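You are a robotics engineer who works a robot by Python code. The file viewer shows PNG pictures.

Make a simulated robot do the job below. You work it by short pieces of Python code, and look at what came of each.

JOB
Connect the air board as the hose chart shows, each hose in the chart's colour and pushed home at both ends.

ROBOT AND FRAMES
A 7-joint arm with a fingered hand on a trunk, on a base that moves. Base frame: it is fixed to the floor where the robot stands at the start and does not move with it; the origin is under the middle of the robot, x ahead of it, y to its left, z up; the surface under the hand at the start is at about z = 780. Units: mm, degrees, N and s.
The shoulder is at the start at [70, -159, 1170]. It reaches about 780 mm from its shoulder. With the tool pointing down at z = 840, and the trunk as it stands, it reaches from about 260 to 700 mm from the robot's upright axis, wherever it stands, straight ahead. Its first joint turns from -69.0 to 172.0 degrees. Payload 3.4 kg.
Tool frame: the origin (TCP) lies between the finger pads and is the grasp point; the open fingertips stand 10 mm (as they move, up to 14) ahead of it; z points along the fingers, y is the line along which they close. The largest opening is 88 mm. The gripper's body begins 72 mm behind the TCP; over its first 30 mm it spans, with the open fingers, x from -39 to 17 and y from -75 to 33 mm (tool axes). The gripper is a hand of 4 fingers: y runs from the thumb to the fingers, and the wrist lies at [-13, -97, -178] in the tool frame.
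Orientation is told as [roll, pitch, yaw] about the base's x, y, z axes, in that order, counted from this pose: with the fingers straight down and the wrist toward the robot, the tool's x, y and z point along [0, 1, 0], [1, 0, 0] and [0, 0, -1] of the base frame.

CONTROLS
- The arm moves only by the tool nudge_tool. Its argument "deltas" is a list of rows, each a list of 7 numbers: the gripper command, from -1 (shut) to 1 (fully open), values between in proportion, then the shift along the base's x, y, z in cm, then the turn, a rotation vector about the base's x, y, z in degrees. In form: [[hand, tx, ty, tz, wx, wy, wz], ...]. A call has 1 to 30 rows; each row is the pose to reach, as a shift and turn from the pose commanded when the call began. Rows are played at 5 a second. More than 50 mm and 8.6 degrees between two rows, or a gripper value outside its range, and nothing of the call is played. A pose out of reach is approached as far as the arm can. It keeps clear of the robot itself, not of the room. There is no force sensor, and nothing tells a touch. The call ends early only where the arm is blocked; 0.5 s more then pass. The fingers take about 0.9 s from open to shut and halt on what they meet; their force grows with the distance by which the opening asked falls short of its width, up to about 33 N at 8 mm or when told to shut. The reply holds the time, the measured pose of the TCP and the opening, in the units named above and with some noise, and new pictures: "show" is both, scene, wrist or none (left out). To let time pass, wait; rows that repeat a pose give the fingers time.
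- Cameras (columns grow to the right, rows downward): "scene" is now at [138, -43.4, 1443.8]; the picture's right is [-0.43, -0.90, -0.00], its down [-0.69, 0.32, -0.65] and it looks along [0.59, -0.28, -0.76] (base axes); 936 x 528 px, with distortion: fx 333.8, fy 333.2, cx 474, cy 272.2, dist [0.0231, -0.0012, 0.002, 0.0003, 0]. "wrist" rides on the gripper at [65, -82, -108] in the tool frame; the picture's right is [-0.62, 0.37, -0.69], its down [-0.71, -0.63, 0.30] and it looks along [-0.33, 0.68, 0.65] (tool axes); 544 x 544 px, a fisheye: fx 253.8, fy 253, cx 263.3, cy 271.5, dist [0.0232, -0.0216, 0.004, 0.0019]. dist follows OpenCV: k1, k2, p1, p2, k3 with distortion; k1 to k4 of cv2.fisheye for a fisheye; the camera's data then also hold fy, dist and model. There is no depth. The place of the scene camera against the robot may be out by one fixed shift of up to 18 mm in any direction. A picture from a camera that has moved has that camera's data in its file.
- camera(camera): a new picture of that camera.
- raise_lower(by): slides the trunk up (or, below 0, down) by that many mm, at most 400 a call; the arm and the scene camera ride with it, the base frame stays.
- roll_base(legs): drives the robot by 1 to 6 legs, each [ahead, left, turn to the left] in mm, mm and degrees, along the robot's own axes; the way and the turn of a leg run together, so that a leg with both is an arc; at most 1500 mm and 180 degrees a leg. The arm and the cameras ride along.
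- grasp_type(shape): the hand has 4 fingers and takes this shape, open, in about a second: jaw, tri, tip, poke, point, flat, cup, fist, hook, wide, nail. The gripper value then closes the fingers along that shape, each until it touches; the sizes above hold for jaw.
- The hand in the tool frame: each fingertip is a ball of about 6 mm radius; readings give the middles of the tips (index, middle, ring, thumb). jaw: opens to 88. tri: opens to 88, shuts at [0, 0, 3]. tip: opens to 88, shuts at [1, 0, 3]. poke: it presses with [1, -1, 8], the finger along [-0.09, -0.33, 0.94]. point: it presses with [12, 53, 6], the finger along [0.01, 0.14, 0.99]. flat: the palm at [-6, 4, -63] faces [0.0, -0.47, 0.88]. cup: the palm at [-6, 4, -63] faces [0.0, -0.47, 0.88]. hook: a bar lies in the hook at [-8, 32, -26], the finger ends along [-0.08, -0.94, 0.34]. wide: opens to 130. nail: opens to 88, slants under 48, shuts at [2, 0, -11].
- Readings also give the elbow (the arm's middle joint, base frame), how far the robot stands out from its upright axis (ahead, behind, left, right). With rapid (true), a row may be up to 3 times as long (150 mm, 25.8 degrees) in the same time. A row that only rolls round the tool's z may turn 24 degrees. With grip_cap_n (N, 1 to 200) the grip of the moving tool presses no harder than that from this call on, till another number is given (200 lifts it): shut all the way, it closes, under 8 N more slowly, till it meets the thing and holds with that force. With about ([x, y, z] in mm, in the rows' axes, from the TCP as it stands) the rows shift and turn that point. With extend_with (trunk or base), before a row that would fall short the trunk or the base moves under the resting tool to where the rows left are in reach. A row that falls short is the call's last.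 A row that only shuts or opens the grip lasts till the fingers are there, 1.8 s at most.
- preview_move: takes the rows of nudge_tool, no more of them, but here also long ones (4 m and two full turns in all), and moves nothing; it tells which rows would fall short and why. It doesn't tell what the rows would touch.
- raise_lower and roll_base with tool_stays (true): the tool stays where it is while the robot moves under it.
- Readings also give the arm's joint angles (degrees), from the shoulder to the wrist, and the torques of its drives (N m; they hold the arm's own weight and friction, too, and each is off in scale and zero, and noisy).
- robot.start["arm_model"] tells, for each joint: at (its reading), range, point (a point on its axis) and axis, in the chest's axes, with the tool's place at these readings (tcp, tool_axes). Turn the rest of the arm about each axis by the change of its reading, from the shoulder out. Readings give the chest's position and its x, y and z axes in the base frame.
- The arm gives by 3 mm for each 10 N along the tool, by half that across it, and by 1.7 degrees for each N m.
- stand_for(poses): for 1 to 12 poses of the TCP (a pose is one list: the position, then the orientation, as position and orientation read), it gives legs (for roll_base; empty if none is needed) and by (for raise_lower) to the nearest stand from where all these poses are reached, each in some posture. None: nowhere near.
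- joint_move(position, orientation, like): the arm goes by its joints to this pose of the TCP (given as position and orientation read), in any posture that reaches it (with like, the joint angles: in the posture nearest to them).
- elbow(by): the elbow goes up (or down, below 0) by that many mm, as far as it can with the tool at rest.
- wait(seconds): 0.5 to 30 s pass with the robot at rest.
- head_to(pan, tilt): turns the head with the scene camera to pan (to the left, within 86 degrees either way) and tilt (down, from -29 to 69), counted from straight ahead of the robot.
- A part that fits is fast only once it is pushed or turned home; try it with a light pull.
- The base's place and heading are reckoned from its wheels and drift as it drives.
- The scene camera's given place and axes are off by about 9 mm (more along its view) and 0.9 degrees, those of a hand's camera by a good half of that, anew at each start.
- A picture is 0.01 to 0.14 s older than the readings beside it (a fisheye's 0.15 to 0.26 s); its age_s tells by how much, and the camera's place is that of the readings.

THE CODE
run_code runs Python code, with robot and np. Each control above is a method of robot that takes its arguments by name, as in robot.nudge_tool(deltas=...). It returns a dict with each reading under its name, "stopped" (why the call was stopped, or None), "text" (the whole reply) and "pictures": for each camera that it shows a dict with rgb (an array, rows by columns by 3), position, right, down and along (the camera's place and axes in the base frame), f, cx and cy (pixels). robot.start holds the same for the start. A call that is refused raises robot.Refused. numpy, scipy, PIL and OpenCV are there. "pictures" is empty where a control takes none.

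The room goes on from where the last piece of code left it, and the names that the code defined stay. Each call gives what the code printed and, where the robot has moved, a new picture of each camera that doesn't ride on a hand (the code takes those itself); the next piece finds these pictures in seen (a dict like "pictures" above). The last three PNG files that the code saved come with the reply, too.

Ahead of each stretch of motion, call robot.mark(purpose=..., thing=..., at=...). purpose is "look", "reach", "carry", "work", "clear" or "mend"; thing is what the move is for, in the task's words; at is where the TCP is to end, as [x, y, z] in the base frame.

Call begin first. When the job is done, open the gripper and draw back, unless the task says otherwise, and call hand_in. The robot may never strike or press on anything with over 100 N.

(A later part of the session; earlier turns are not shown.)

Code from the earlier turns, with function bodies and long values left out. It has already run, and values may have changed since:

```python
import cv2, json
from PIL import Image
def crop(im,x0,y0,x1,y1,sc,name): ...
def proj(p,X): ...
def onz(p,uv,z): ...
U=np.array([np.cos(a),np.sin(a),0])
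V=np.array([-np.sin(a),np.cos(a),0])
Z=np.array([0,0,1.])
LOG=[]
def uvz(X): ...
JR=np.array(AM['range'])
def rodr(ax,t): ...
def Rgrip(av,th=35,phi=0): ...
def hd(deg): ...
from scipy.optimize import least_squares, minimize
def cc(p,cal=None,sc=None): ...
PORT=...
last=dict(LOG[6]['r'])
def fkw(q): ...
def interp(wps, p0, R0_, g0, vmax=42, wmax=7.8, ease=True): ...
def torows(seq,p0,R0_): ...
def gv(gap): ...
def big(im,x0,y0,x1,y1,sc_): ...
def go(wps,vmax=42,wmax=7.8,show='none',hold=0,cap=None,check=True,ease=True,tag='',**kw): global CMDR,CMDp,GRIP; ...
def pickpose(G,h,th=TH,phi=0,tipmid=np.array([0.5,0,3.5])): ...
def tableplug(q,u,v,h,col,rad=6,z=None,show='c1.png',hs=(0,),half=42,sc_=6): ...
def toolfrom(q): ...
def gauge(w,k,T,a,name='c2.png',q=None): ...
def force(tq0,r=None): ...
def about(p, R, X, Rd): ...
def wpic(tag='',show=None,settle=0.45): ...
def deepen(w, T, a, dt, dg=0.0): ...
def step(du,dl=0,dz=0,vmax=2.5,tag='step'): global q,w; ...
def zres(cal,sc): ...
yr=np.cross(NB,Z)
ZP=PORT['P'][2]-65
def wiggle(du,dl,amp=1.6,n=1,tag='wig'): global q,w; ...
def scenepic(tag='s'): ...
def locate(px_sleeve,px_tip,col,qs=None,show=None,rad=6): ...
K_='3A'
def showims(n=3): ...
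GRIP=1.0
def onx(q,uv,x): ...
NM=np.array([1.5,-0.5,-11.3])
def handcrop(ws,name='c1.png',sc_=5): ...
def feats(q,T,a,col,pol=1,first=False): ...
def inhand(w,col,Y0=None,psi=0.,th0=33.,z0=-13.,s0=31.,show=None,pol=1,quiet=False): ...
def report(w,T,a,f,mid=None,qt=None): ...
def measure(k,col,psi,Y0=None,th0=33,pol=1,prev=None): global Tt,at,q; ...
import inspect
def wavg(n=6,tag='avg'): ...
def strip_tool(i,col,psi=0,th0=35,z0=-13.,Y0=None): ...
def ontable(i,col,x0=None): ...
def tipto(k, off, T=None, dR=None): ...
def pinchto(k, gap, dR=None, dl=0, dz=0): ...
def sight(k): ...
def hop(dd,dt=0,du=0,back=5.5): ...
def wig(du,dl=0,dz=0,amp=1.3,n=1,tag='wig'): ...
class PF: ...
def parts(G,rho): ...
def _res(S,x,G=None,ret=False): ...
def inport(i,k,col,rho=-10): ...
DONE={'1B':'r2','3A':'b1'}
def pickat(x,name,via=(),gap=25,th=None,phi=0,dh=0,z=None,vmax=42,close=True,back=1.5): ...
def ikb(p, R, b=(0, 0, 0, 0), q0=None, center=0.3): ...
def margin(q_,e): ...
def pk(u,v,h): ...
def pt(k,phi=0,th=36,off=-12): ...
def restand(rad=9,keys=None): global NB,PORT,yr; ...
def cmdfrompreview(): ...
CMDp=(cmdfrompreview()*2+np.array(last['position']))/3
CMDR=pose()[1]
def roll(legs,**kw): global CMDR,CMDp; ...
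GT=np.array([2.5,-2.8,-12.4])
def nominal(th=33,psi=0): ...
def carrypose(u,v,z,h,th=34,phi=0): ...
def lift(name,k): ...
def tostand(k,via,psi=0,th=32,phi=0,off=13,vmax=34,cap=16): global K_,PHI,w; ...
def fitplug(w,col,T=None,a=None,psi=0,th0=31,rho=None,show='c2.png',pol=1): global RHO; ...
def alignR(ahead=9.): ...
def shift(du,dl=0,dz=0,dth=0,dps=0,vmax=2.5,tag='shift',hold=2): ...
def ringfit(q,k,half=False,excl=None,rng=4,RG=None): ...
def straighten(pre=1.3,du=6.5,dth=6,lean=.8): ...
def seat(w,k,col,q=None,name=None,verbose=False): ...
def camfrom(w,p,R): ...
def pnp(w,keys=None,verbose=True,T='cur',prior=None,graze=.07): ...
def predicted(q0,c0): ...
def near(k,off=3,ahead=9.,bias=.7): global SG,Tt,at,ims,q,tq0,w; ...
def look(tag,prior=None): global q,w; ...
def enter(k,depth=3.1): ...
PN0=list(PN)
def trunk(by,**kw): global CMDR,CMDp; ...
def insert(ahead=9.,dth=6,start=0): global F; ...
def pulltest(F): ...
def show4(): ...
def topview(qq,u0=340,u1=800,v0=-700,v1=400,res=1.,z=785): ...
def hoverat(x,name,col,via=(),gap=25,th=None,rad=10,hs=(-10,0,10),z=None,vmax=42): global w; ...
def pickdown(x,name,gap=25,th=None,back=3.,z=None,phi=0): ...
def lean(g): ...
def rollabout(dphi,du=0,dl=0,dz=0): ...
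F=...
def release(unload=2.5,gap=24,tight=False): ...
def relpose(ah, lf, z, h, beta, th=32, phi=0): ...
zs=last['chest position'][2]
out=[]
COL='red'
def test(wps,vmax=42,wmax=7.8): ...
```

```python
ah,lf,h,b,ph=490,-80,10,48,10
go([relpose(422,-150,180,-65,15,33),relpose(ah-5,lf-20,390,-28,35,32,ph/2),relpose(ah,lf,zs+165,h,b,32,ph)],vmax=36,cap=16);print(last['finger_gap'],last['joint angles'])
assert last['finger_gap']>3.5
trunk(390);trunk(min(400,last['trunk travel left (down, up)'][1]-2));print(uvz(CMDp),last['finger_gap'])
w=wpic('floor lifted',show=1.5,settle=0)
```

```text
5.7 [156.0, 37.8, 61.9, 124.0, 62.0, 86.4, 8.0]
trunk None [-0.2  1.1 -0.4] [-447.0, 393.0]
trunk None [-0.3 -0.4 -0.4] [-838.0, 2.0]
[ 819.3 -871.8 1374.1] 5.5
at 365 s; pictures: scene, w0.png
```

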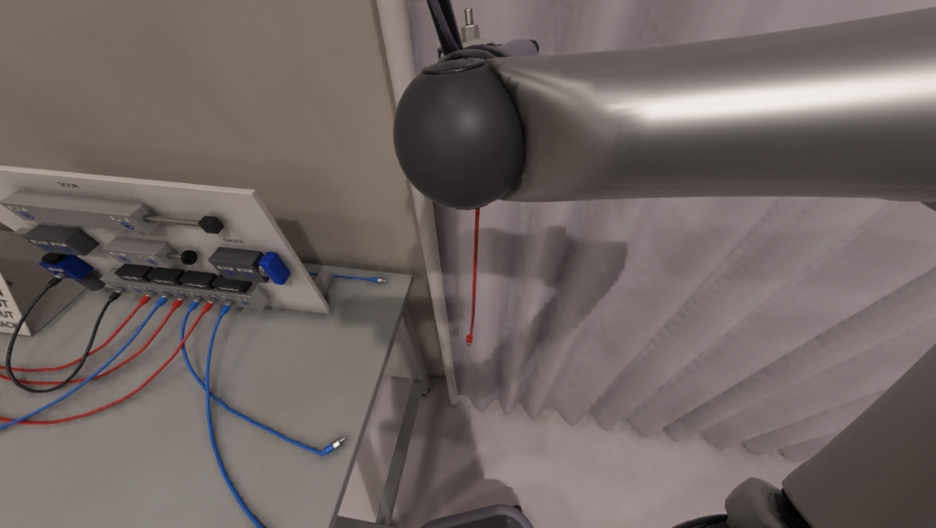

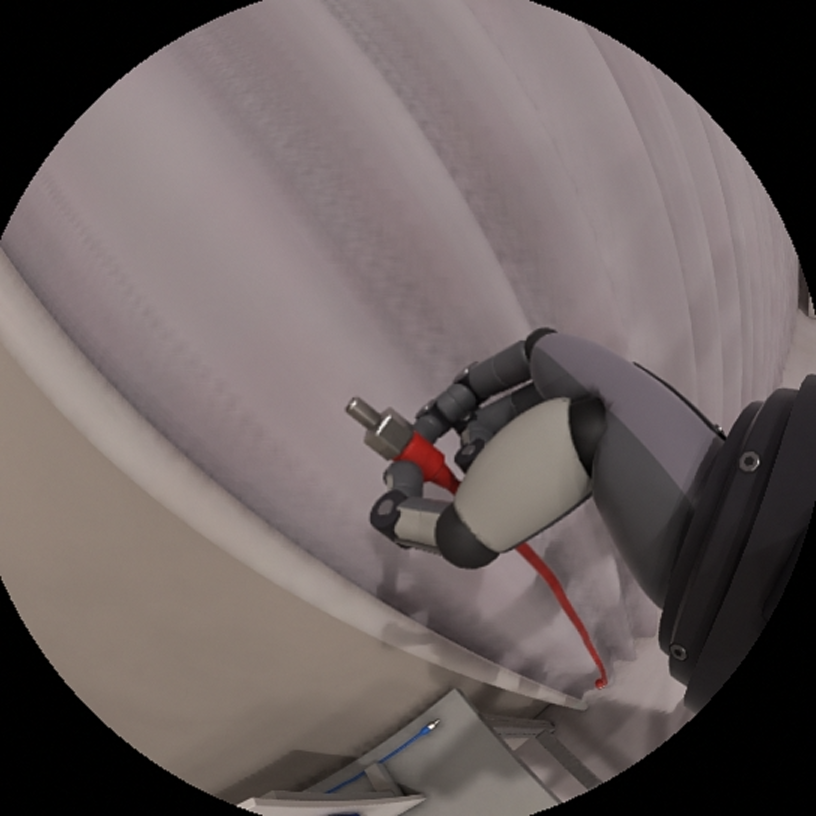

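```python
def legto(*tg):
    # straight legs to table-frame places (u,v[,heading])
    x=uvz(np.r_[last['robot x, y, heading'][:2],0])[:2];H=last['robot x, y, heading'][2]+16;legs=[]
    for t in tg:
        dh=(t[2]-H) if len(t)>2 else 0;d=np.array(t[:2])-x;a=np.radians(H+dh/2);s=1/np.sinc(np.radians(dh/2)/np.pi)
        legs.append([float(s*(d[0]*np.cos(a)+d[1]*np.sin(a))),float(s*(-d[0]*np.sin(a)+d[1]*np.cos(a))),float(dh)]);x=np.array(t[:2],float);H+=dh
    return legs
roll(legto((25,-976),(25,-350,20)))
print(uvz(CMDp),last['finger_gap']);qs=restand(rad=14)
w=wpic('carry r1',show=1.5,settle=0)
```

```text
rolled to [ -83.9 -337.3    5.3] [  12.3 -347.4    0. ] stopped None cmd-meas [-0.5  4.6  0.1]
[ 509.  -242.6 1374.3] 5.5
restand ['1A', '4B', 'GO', 'CO', 'CS'] [4.84 0.75] -2.7441985657886927 rms 1.39
restand ['4B', 'GO', 'CO', 'CS'] [ 0.74 -0.36] -0.22732963510417317 rms 0.42
at 376 s; pictures: scene, w0.png
```

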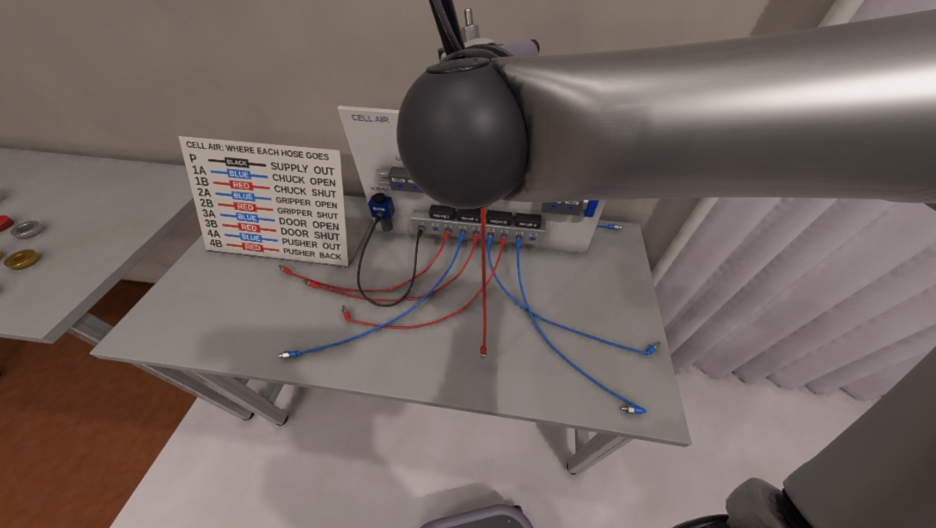

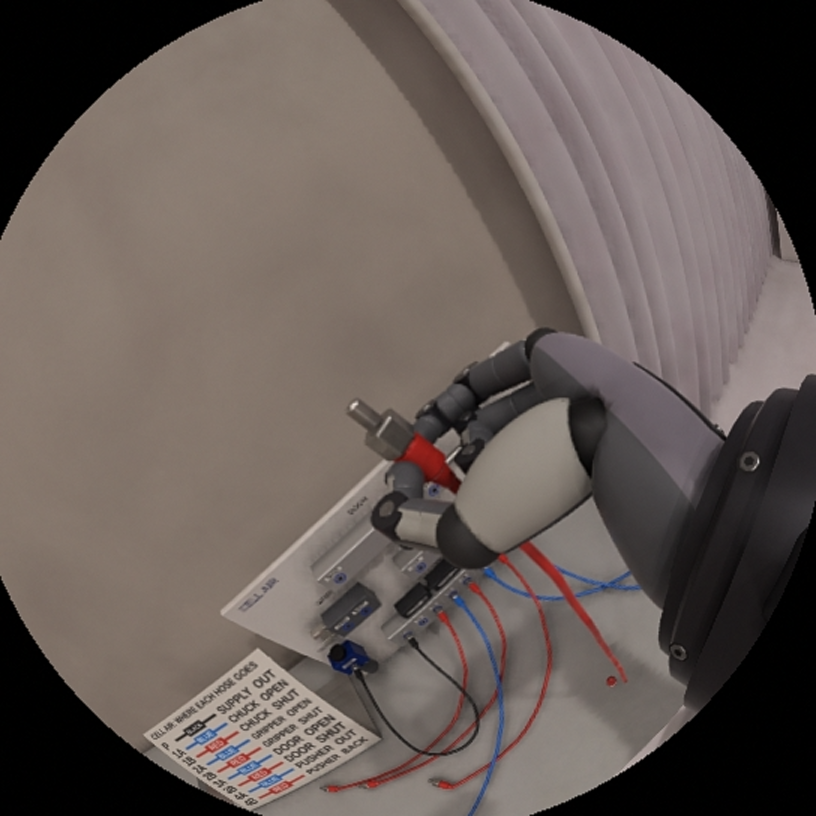

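```python
O=np.zeros(3)
def xyz(u,v,z): return O+u*U+v*V+z*Z
def uvp(X): return uvz(np.asarray(X)-O)
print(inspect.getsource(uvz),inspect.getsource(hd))
REFP=np.array([791.6,-244.2]);print(np.degrees(np.arctan2(NB[1],NB[0])))
qs=restand(rad=6)
c=big(qs['rgb'],360,160,620,270,6)
for k in PN0:
    x_,y_=(proj(qs,PORT[k])[0]-[360,160]+.5)*6;cv2.circle(c,(int(x_),int(y_)),2,(0,255,0),-1)
Image.fromarray(np.clip(c*1.4,0,255).astype(np.uint8)).save('c1.png')
Tt,at,SG=fitplug(w,COL,psi=0,th0=10)
```

```text
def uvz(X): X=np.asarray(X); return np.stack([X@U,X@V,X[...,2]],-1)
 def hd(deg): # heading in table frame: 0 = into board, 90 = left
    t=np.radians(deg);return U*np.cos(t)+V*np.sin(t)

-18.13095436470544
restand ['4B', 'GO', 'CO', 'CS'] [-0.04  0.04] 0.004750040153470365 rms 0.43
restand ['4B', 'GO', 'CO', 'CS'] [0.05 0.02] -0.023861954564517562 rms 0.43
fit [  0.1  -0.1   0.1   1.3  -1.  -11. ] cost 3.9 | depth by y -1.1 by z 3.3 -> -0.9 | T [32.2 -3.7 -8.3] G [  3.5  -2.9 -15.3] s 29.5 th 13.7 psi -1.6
at 380 s; pictures: c1.png, c2.png
```

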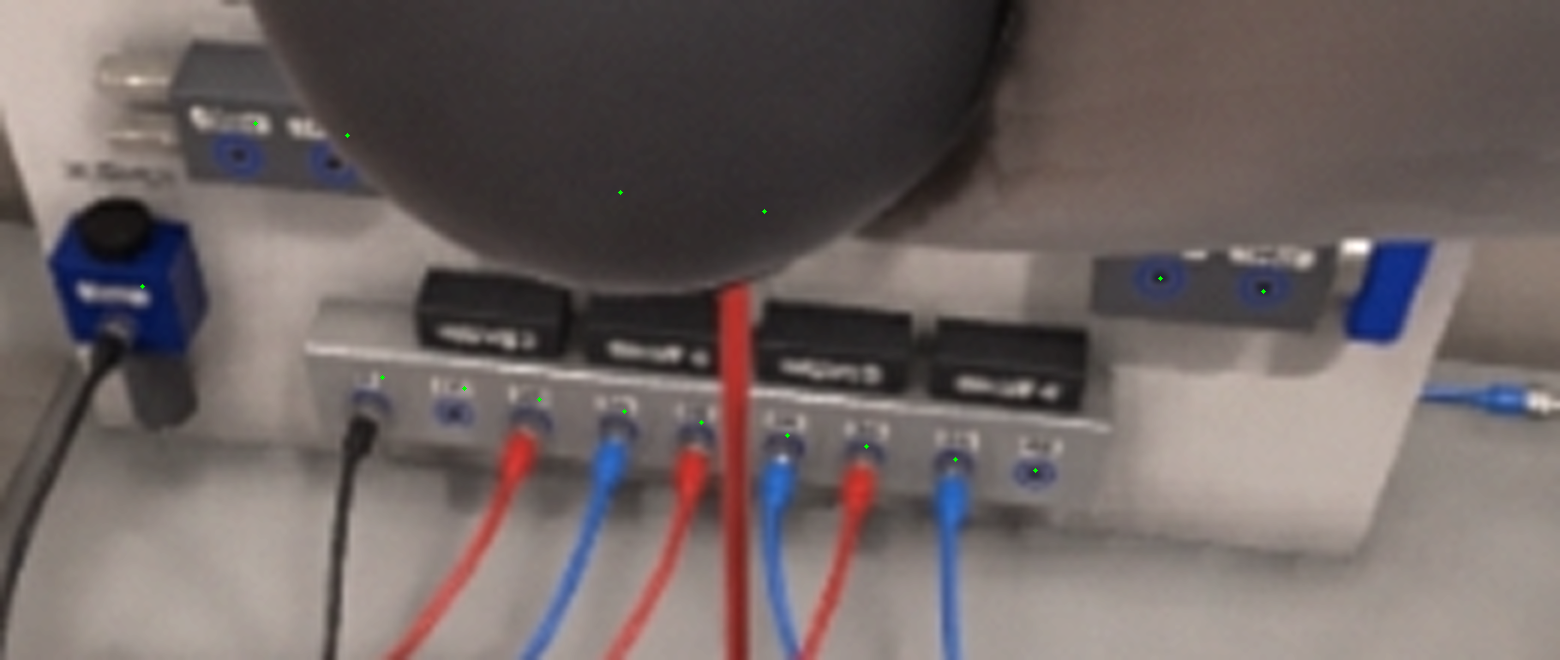

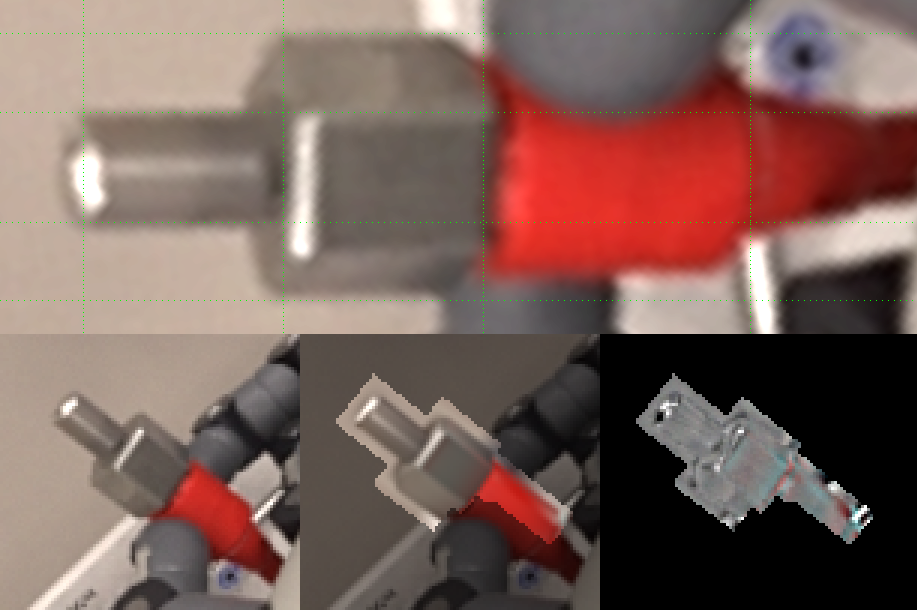

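```python
def regfit(qs,ks,uv):
    global PORT,NB,yr
    X=np.array([PORT[k] for k in ks]);c=PORT['2B'].copy();f=lambda x,X:c+(X-c)@rodr(Z,np.radians(x[2])).T+np.r_[x[:2],0]
    o=least_squares(lambda x:(proj(qs,f(x,X))-uv).ravel(),np.zeros(3));PORT={k:f(o.x,v) for k,v in PORT.items()};NB=rodr(Z,np.radians(o.x[2]))@NB;yr=np.cross(NB,Z);print(o.x,np.abs(o.fun).max())
regfit(qs,['GO','1A','4B','CO','CS'],np.array([(238,155),(453,413),(1035,470),(1160,278),(1263,290)])/6+[359.5,159.5])
qs=restand(rad=4)
def tieframe():
    global U,V,O
    U=rodr(Z,np.radians(-.6))@NB;V=np.cross(Z,U);O=np.zeros(3);O=PORT['3A']-xyz(*REFP,PORT['3A'][2]);print('frame heading %.2f'%np.degrees(np.arctan2(U[1],U[0])),'O',O,'robot',uvp(np.r_[last['robot x, y, heading'][:2],0]),'P',uvp(PORT['P']),'4B',uvp(PORT['4B']))
tieframe()
def rbase(): return uvp(np.r_[last['robot x, y, heading'][:2],0])[:2],last['robot x, y, heading'][2]-np.degrees(np.arctan2(U[1],U[0]))
def legto(*tg):
    x,H=rbase();legs=[]
    for t in tg:
        dh=(t[2]-H) if len(t)>2 else 0;d=np.array(t[:2])-x;a=np.radians(H+dh/2);s=1/np.sinc(np.radians(dh/2)/np.pi)
        legs.append([float(s*(d[0]*np.cos(a)+d[1]*np.sin(a))),float(s*(-d[0]*np.sin(a)+d[1]*np.cos(a))),float(dh)]);x=np.array(t[:2],float);H+=dh
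    return legs
def locate(px_sleeve,px_tip,col,qs=None,show=None,rad=6):
    qs=qs or scenepic();X=uvp(onz(qs,[px_sleeve,px_tip],ZP));d=X[1]-X[0];h=np.degrees(np.arctan2(d[1],d[0]))
    x,s_=tableplug(qs,X[0,0],X[0,1],h,col,hs=(-10,0,10),show=show,half=22,sc_=8,rad=rad);print('plug',x,s_);return x
exec(inspect.getsource(topview).replace("X=uu[...,None]*U","X=O+uu[...,None]*U"))
print(rbase(),uvp(CMDp));Image.fromarray(topview(qs,300,1050,-800,400)).save('c2.png')
```

```text
[-9.8  3.4  3.2] 0.5665798534592454
restand ['1A', '4B', 'GO', 'CO', 'CS'] [-0.35 -0.16] 0.03626194664370038 rms 0.07
restand ['1A', '4B', 'GO', 'CO', 'CS'] [-0.   -0.04] 0.002488020894069421 rms 0.07
frame heading -15.46 O [-5.  -5.3  0. ] robot [  12.5 -341.     0. ] P [789.7 -53.  853.4] 4B [ 792.9 -356.2  853.5]
(array([  12.5, -341. ]), np.float64(20.762720019216292)) [ 510.2 -240.9 1374.3]
at 384 s; pictures: c2.png
```

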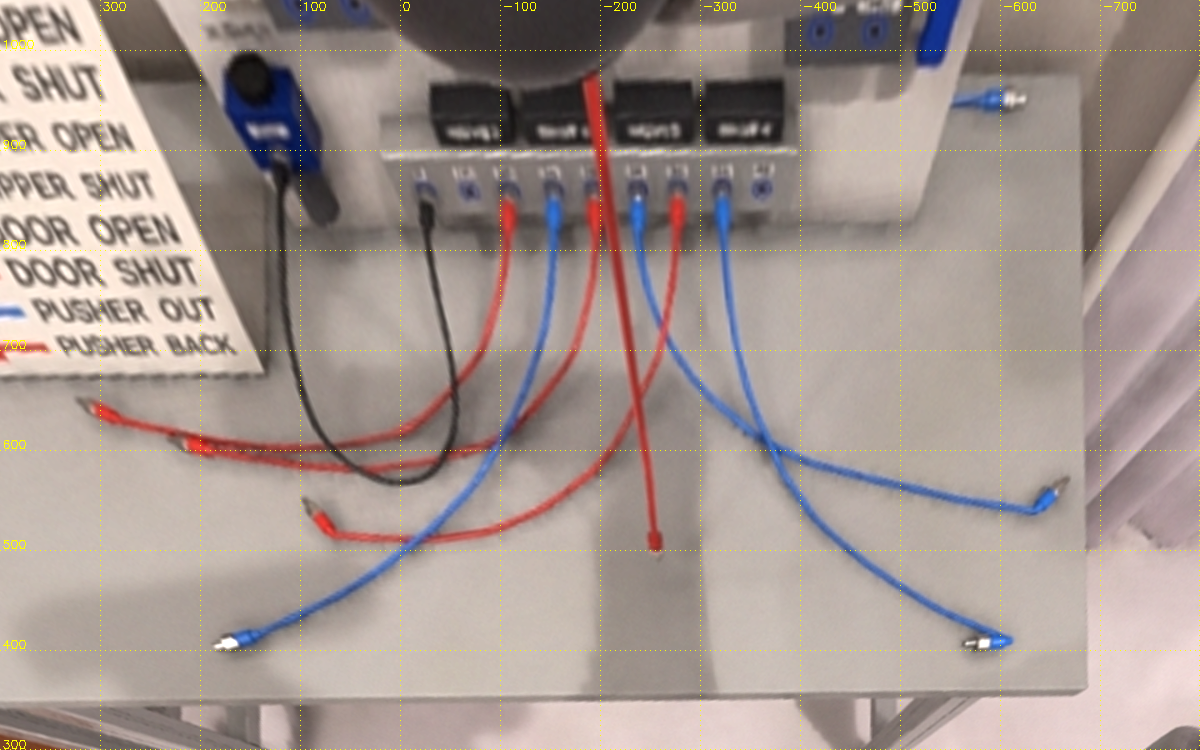

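```python
def tpose(u,v,z,h,beta=0,th=32,phi=0):
    g=hd(h);R=rodr(np.cross(g,Z),np.radians(beta))@Rgrip(g,th,phi);return xyz(u,v,z)-R@GT,R
wp=[tpose(478,-110,1372,40,48,32,10),tpose(470,-62,1340,42,46,32,10),tpose(468,-90,1295,35,44,32,8),tpose(480,-210,1215,12,36,32,4),tpose(505,-345,1130,-8,25,32,0)]
print(test(wp,26),[margin(*ikb(*p_)) for p_ in wp])
go(wp,vmax=26,wmax=5)
qs=scenepic();Image.fromarray(topview(qs,300,850,-700,300)).save('c2.png');print(last['finger_gap'])
```

```text
(24, 'every row is in reach') [' 29/j6', ' 31/j6', ' 25/j6', ' 19/j6', ' 23/j4']
6.3
at 391 s; pictures: scene, c2.png
```

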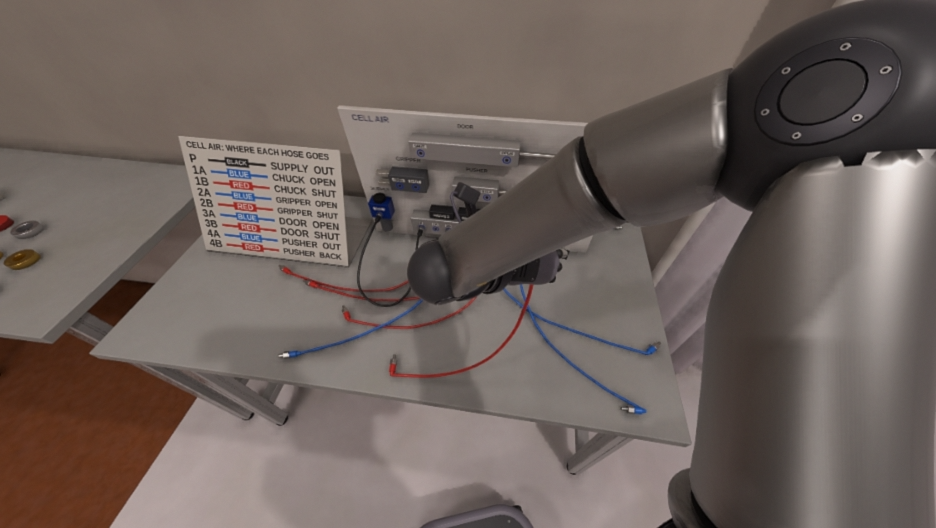

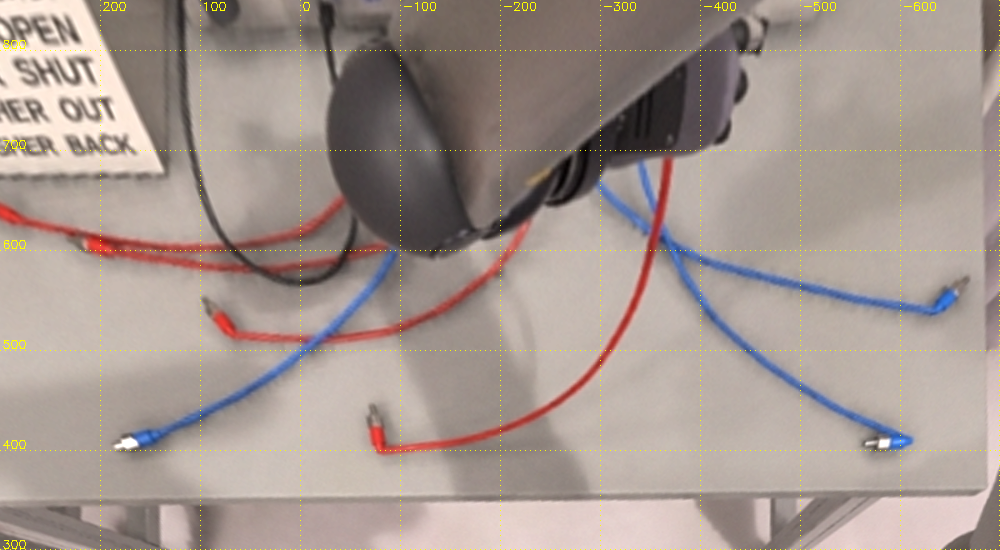

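```python
roll(legto((197,-350)));print(rbase(),uvp(CMDp))
trunk(-140);print(uvp(CMDp),last['finger_gap'],last['chest position'])
qs=restand(rad=6);tieframe();Image.fromarray(topview(qs,300,1050,-800,300)).save('c2.png')
```

```text
rolled to [  94.1 -392.1    5.3] [ 195.2 -352.8    0. ] stopped None cmd-meas [-0.2  2.8 -1.9]
(array([ 198.7, -346.4]), np.float64(20.762720019216292)) [ 700.4 -356.9 1122.1]
trunk None [0.3 0.1 0.3] [-696.0, 144.0]
[ 700.7 -356.7  982.3] 6.2 [96.9, -393.9, 1076.2]
restand ['1A', 'GO', 'GS', 'PO', 'DS', 'DO'] [-0.2   2.33] 0.09626608569095645 rms 0.07
restand ['1A', 'GO', 'GS', 'PO', 'DS', 'DO'] [ 0. -0.] 0.0041571863183375215 rms 0.07
frame heading -15.36 O [-5.3 -4.2  0. ] robot [ 198.6 -347.7    0. ] P [789.7 -53.  853.4] 4B [ 792.9 -356.2  853.5]
at 396 s; pictures: scene, c2.png
```

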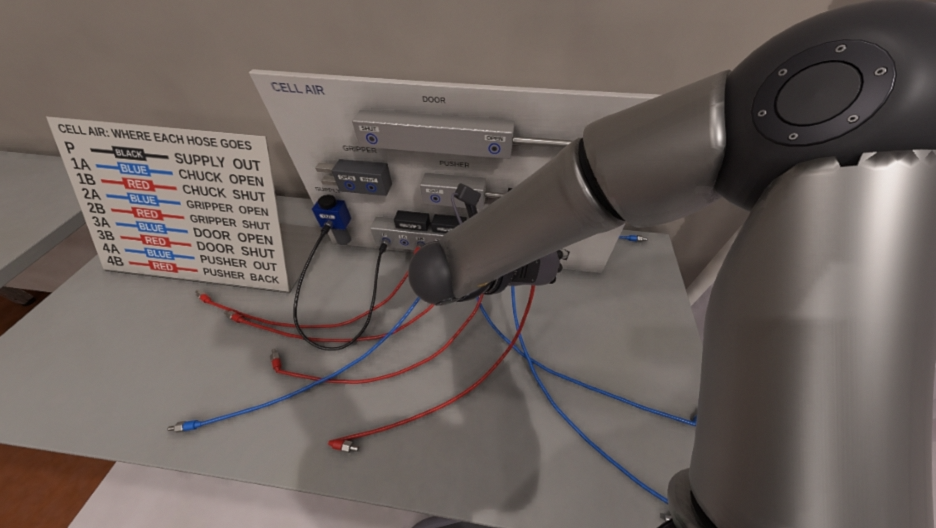

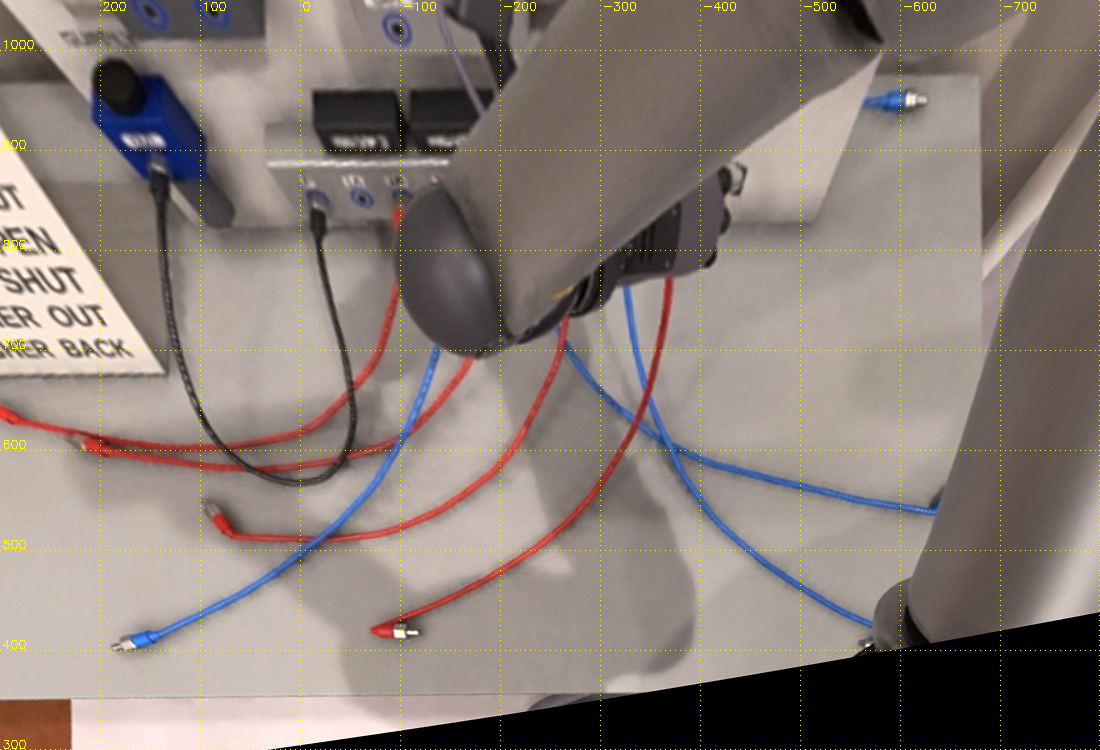

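```python
hh=-14;pg,Rg=pickpose(xyz(705,-432,ZP+.3),hh,33,0,tipmid=NM)
robot.mark(purpose='mend',thing='red hose for 4B: fresh pinch on the plug',at=list(pg))
go([tpose(700,-400,890,-12,10,32),(pg+14*Z,Rg)],vmax=30);tq0=np.array(last['joint torques']);go([(pg,Rg)],vmax=6,hold=1);print(force(tq0))
go([(pg,Rg,gv(21))],hold=2)
w=wpic('regrip r1',settle=0);qq=camfrom(w,.5*(CMDp+toolfrom(cc(w))[0]),toolfrom(cc(w))[1]);xr,s_=tableplug(qq,705,-432,hh,'red',rad=6,hs=(-12,-6,0,6,12),show='c2.png',half=50,sc_=5);print(xr,s_)
```

```text
[-0.1  0.4  0.7]
[ 706.1 -436.4  -29.3] 0.3
at 400 s; pictures: scene, c2.png
```

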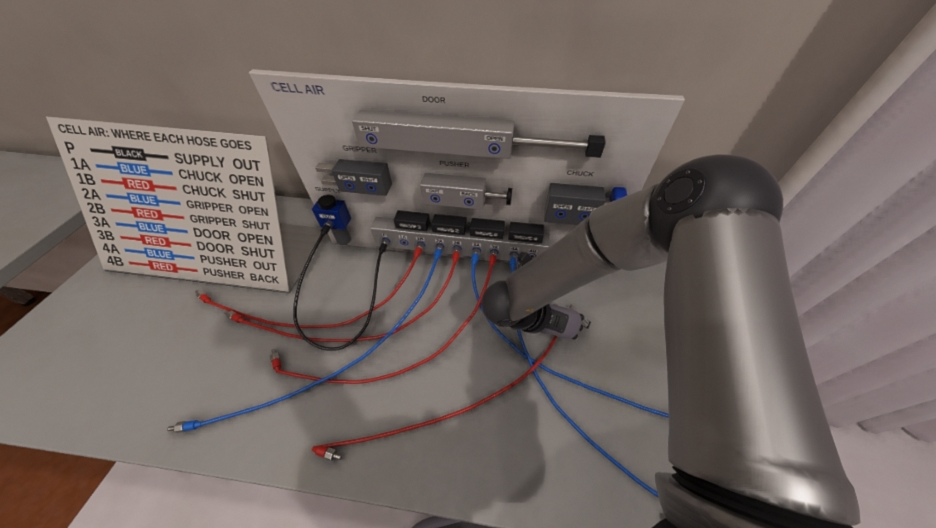

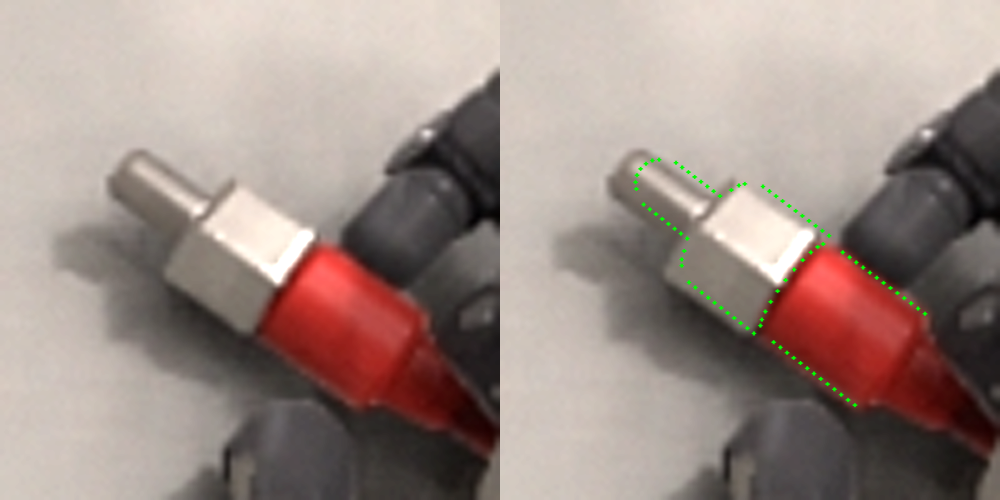

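```python
w=wavg(3,'regrip r1 b');qq=camfrom(w,.5*(CMDp+toolfrom(cc(w))[0]),toolfrom(cc(w))[1])
def freefit(qq,x,z=None,show='c1.png'):
    a=hd(x[2]);T=xyz(x[0],x[1],z or ZP)+30*a
    for rnd in range(2):
        P=PF(qq,T,a)
        if rnd==0: _,l,rho,s0=min((np.sum(P.res([s0,0,0,0,l,r])**2),l,r,s0) for r in range(-30,30,10) for l in(-14,-7,0) for s0 in(0,1.5))
        else: l=0;s0=0;rho=y[5]
        y=P.fit([s0,0,0,0,l,rho],8);T,a=P.pose(y)
    print('fit',y,'cost %.1f'%P.cost,'tip',uvp(T),'sleeve',uvp(T-30*a),'heading %.1f pitch %.1f'%(np.degrees(np.arctan2(a@V,a@U)),np.degrees(np.arcsin(a[2]))))
    if show: Image.fromarray(P.show(y,sc_=4)).save(show)
    return T,a
T_,a_=freefit(qq,xr);print(last['fingertips'],uvp(CMDp+CMDR@NM));crop(w['rgb'],0,0,544,544,1.6,'w0.png')
```

```text
fit [ -0.2   0.3   0.3   1.    1.6 -25.8] cost 3.4 tip [ 734.6 -446.1  793.3] sleeve [ 706.8 -435.8  788.8] heading -20.4 pitch 8.5
[[2.7, 16.0, -9.5], [-7.0, -3.2, -39.6], [-20.9, -5.8, -45.9], [1.3, -18.5, -10.4]] [ 705.  -432.   788.7]
at 400 s; pictures: c1.png, w0.png
```

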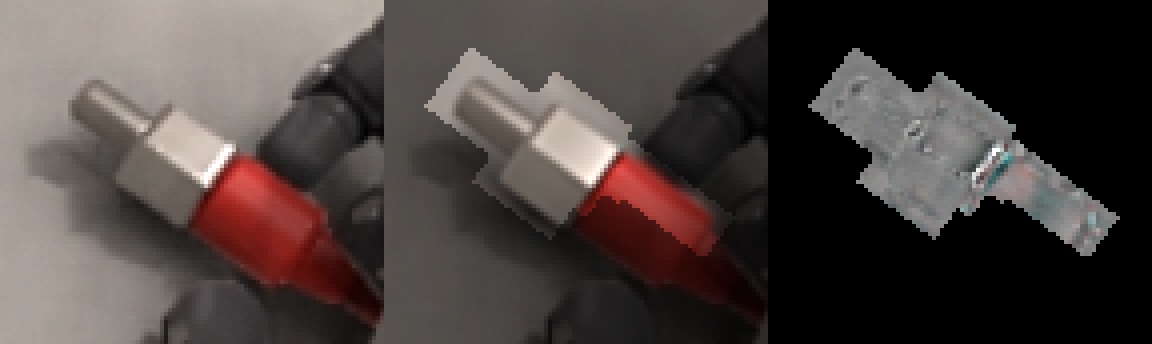

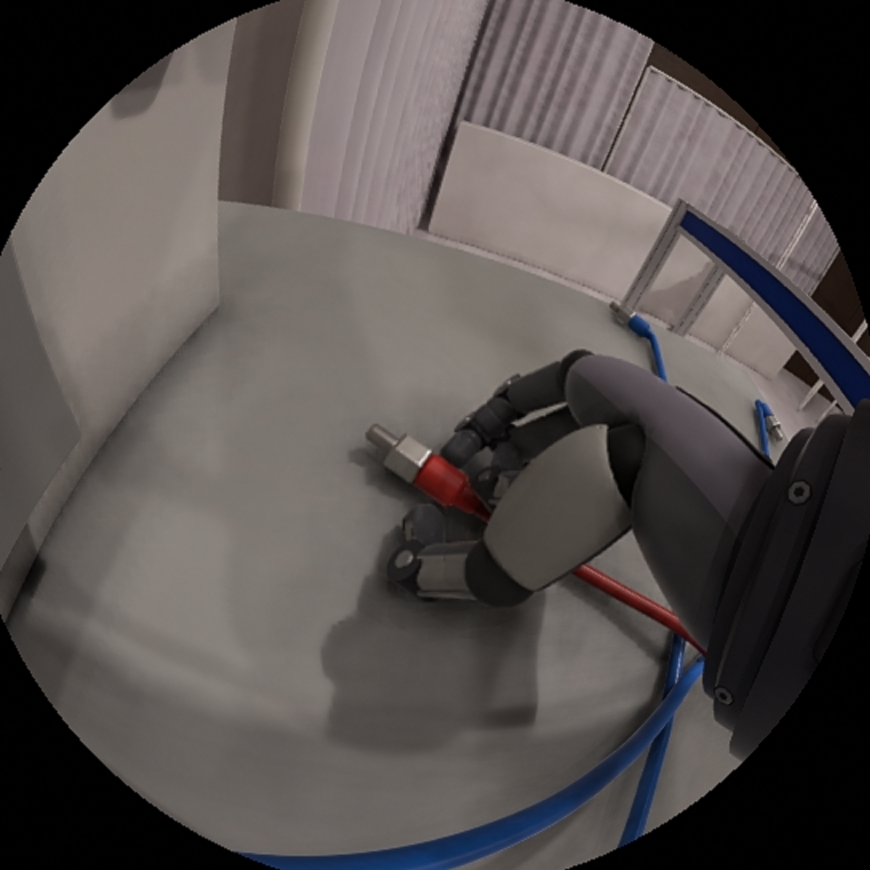

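```python
pg,Rg=pickpose(xyz(706.8,-435.8,ZP-.5)-2.5*hd(-20),-20,37,0,tipmid=NM)
go([(pg,Rg)],vmax=4,wmax=4,hold=1);go([(pg,Rg,-1)],hold=2,cap=8);print('gripped',last['finger_gap'])
COL='red'
lift('red hose for 4B, first plug','4B')
tostand('4B',[carrypose(712,-400,848,-10,32,5)],psi=0,th=29,phi=10,vmax=24)
crop(w['rgb'],0,0,544,544,1.5,'w0.png')
Tt,at,SG=fitplug(w,COL,psi=0,th0=22);q=gauge(w,K_,Tt,at,name=None)
```

```text
gripped 8.8
lifted fg 8.7
fg 6.8 [3.1, 8.0, -11.6] [1.9, -11.8, -12.5] lag [-1.5 -0.3  0.3]
fit [ -0.2   0.3   0.7  -0.1  -5.4 -31.1] cost 3.6 | depth by y -1.2 by z -3.1 -> -1.6 | T [32.6 -4.7  1.6] G [  2.3  -2.9 -11.2] s 32.9 th 22.9 psi -3.2
pnp 3A 0.94 (0.2,0.1) 3B 0.94 (-0.1,0.2) 4A 0.93 (-0.1,0.2) 4B 0.93 (0.0,-0.1) CS 0.97 (-0.0,-0.0) | d [-1.73  1.7   0.24] [0.03 0.08 0.11]
tip to port 4B: before face 14.2, left 1.5, up 2.7; axis left 2.2 deg, up 6.6 deg
at 406 s; pictures: scene, w0.png, c2.png
```

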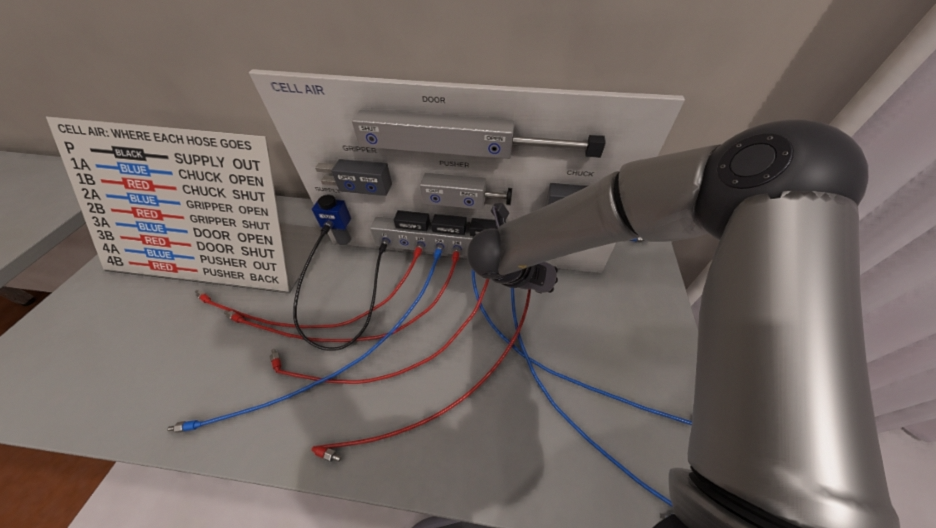

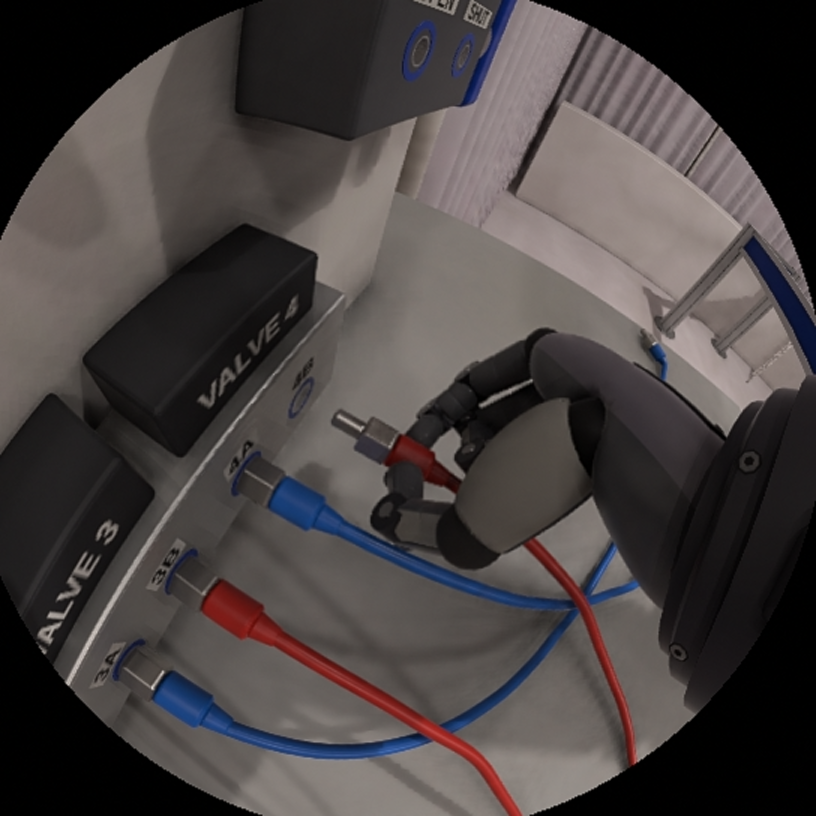

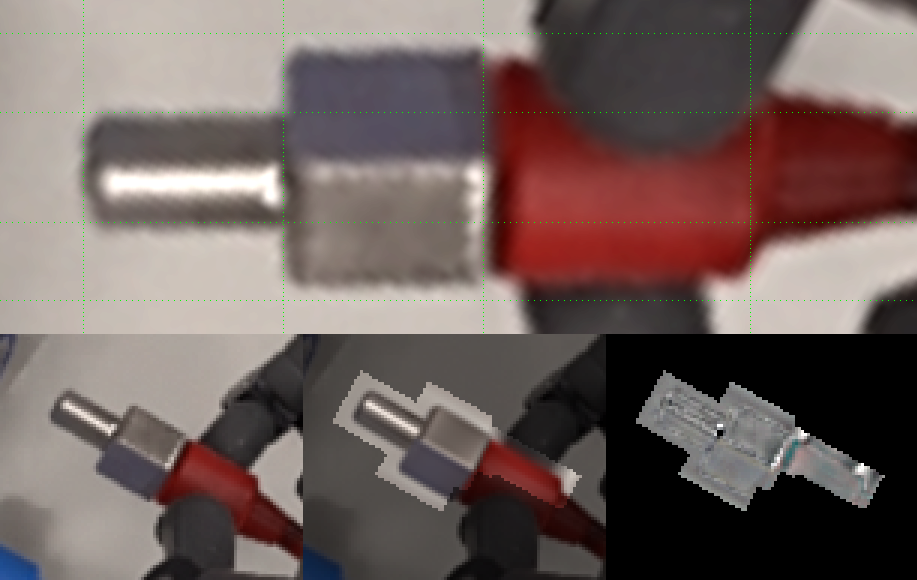

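```python
r_=insert();print(r_)
if r_=='home': g_,o_,F=pulltest(F)
show4()
```

```text
lean kept 5.7 deg
fit [ -0.   -0.1   3.    0.1   0.9 -30.4] cost 3.8 | depth by y -2.4 by z -4.1 -> -2.4 | T [32.4 -3.7  2.8] G [  2.3  -2.6 -11.1] s 33.1 th 24.8 psi -2.0
depth change 1.6
pnp 3A 0.91 (0.1,-0.1) 3B 0.91 (-0.1,-0.1) 4A 0.92 (-0.0,-0.3) 4B 0.84 (0.0,0.1) CO 0.98 (-0.1,-0.0) CS 0.97 (-0.1,0.0) | d [-0.11 -0.18 -0.43] [ 0.03  0.1  -0.03]
tip to port 4B: before face 3.1, left -0.6, up -1.3; axis left 2.3 deg, up 3.9 deg
enter: gap 10.3 off 0.1 | F [ 1.7 -0.   0.2] fg 6.8 | pinch before 30.4 left -1.3 up -2.5 | tip(est) before -2.6 deep 0.2 across 0.1 | cam before 21 | 6 rings
straighten: gap 5.4 off -0.1 | F [7.3 2.6 0.7] fg 6.7 | pinch before 25.4 left -0.6 up -0.3 | tip(est) before -7.3 deep -5.0 across -1.8 | cam before 29 | 6 rings
wig: gap 0.2 off 0.4 | F [10.8  4.8  0.7] fg 6.7 | pinch before 19.2 left 0.9 up 0.2 | tip(est) before -13.4 deep -6.1 across -0.6 | cam before 23 | 6 rings
home
pull: gap -0.8 off 0.3 | F [-5.3  0.1 -0. ] fg 6.1 | pinch before 20.7 left 0.1 up -0.3 | tip(est) before -11.9 deep -5.5 across -1.1 | cam before 25 | 6 rings
at 414 s; pictures: scene, c1.png
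```

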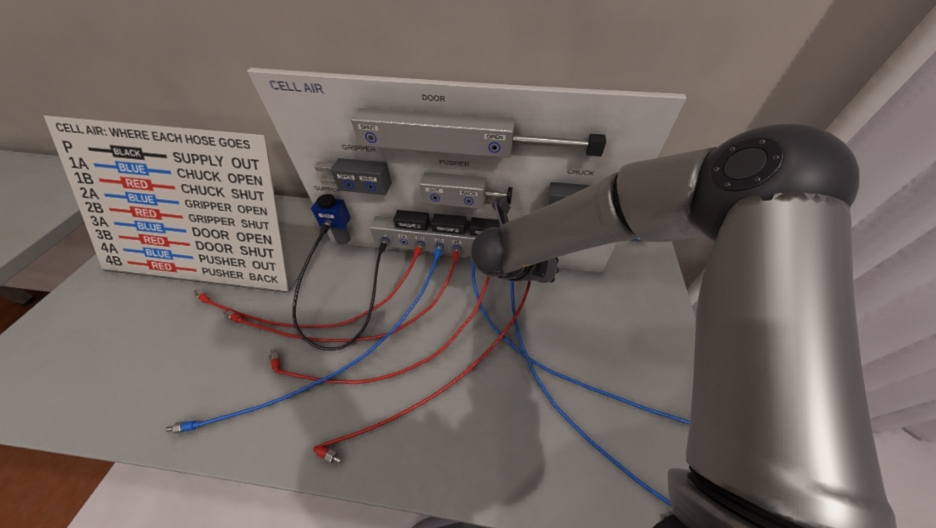

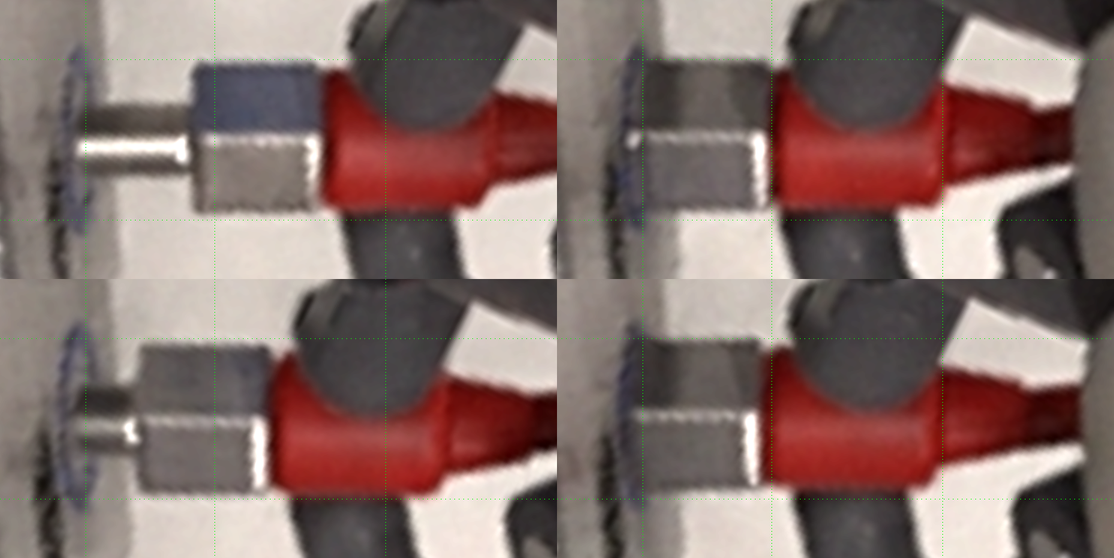

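```python
DONE['4B']='r1'
print([(i,p['tag'],p['r']['clock']) for i,p in enumerate(LOG) if 320<p['r']['clock']<400 and p['tag'] in('s','floor lifted','carry r1')])
wl=[p for p in LOG if p['tag']=='floor lifted'][-1];ss=[p for p in LOG if p['cam']=='scene' and 325<p['r']['clock']<330][-1]
A=big(wl['rgb'],150,440,330,544,6);B=big(ss['rgb'],260,230,440,330,6)
Image.fromarray(np.clip(np.vstack([A,B])*1.6,0,255).astype(np.uint8)).save('c1.png')
```

```text
[(170, 's', 323.4), (171, 's', 323.4), (173, 's', 328.2), (177, 'floor lifted', 364.4), (179, 's', 373.9), (180, 's', 373.9), (181, 'carry r1', 373.9), (182, 's', 373.9), (183, 's', 373.9), (184, 's', 373.9), (185, 's', 373.9), (186, 's', 390.6), (188, 's', 395.4), (189, 's', 395.4)]
at 414 s; pictures: c1.png
```

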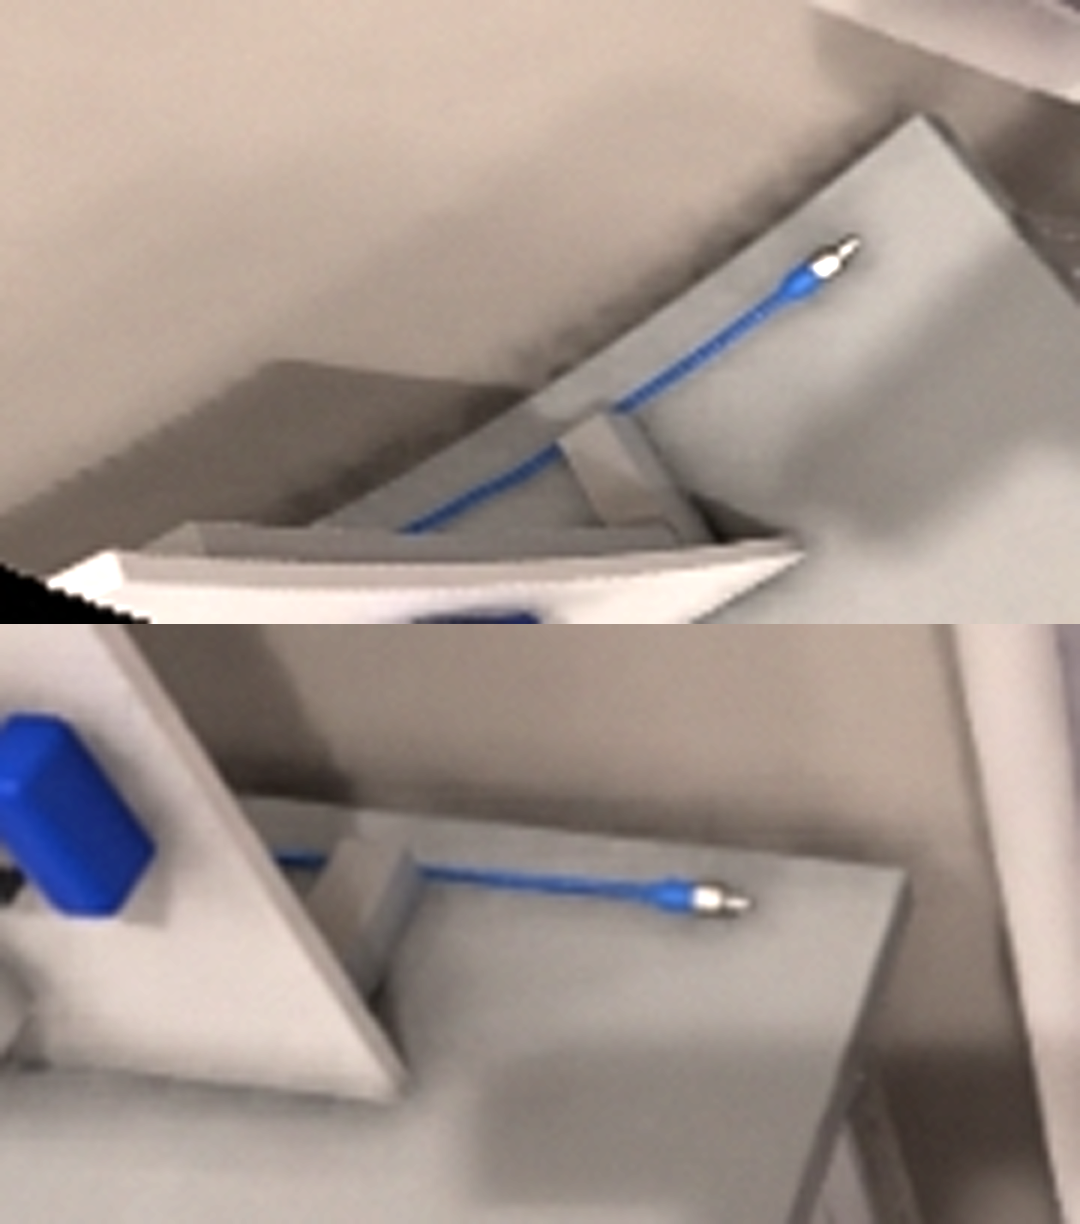

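```python
qs=scenepic();x4,s_=tableplug(cc(LOG[189]),951,-598,-90,'blue',rad=8,hs=(-8,0,8),show='c2.png',half=18,sc_=9);print(x4,s_)
def rpose(u,v,z,hplug,th=22,phi=0): return pickpose(xyz(u,v,z),hplug+180,th,phi,tipmid=NM)
appr=[(CMDp-16*CMDR[:,2],CMDR),(CMDp-42*CMDR[:,2]+8*Z,CMDR),rpose(700,-520,900,-140,26),rpose(810,-640,872,-100,22),rpose(925,x4[1]-8,838,-90,22,-3)]
print(test(appr))
drag=[rpose(x4[0],x4[1],ZP,-90,22,-3),rpose(935,-640,806,-108),rpose(800,-705,825,-140),rpose(590,-830,840,-145),rpose(500,-700,840,-215),rpose(450,-520,825,-235),rpose(425,-390,ZP,-235)]
q0_=None
for p_ in appr[2:]+drag:
    q0_,e=ikb(*p_,q0=q0_);print(margin(q0_,e),q0_,'wrist',uvp(p_[0]+p_[1]@[-13,-97,-178]),'cam',uvp(p_[0]+p_[1]@[65,-82,-108]))
```

```text
[ 945.6 -594.2  -87.1] 0.39
(16, 'would fall short: row 15, 16 (row 15: joint 7 at its end (1 is at the shoulder); short by 18.0 mm and 1.0 degrees; another posture of the arm reaches the last pose; with ')
  5/j4 [153.7   3.4 -27.5 139.1   6.8  26.9  49.4] wrist [ 572.  -501.4 1043.5] cam [ 658.9 -448.1 1014.7]
 15/j1 [155.1  50.2 -31.8  90.   44.3 -17.1 -61.6] wrist [ 701.8 -698.  1021.1] cam [ 733.7 -603.5  985.4]
 45/j4 [110.1  45.9  -3.4  47.   43.3 -35.  -51.7] wrist [ 820.8 -678.1  981.9] cam [ 837.7 -579.5  947. ]
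 17/j4 [ 83.7  41.4   4.9  18.9  47.6 -42.7 -43.7] wrist [ 841.4 -670.1  932.3] cam [ 858.3 -571.5  897.4]
 41/j4 [103.1  44.   -6.   42.9  44.9 -26.7 -34.7] wrist [ 819.8 -682.4  955.1] cam [ 864.5 -593.3  919.4]
 25/j1 [144.5  45.9 -32.5  95.8   7.2  12.3  13.1] wrist [ 679.8 -679.9  974.1] cam [ 765.  -628.   938.4]
 32/j4 [121.3  36.8 -73.5 112.2 -53.9  61.4  93.1] wrist [ 472.5 -794.5  989.1] cam [ 561.8 -750.2  953.4]
X  33  [130.    4.3 -47.2 144.   37.4  16.4  80.8] wrist [ 493.2 -577.4  989.1] cam [ 565.3 -646.2  953.4]
X  82  [139.2 -23.   -4.3 144.    6.6 -24.2 172. ] wrist [ 485.5 -402.5  974.1] cam [ 529.8 -491.8  938.4]
X 152  [148.2 -23.   22.9 135.8  24.  -40.1 172. ] wrist [ 460.5 -272.5  937.6] cam [ 504.8 -361.8  901.9]
at 414 s; pictures: scene, c2.png
```

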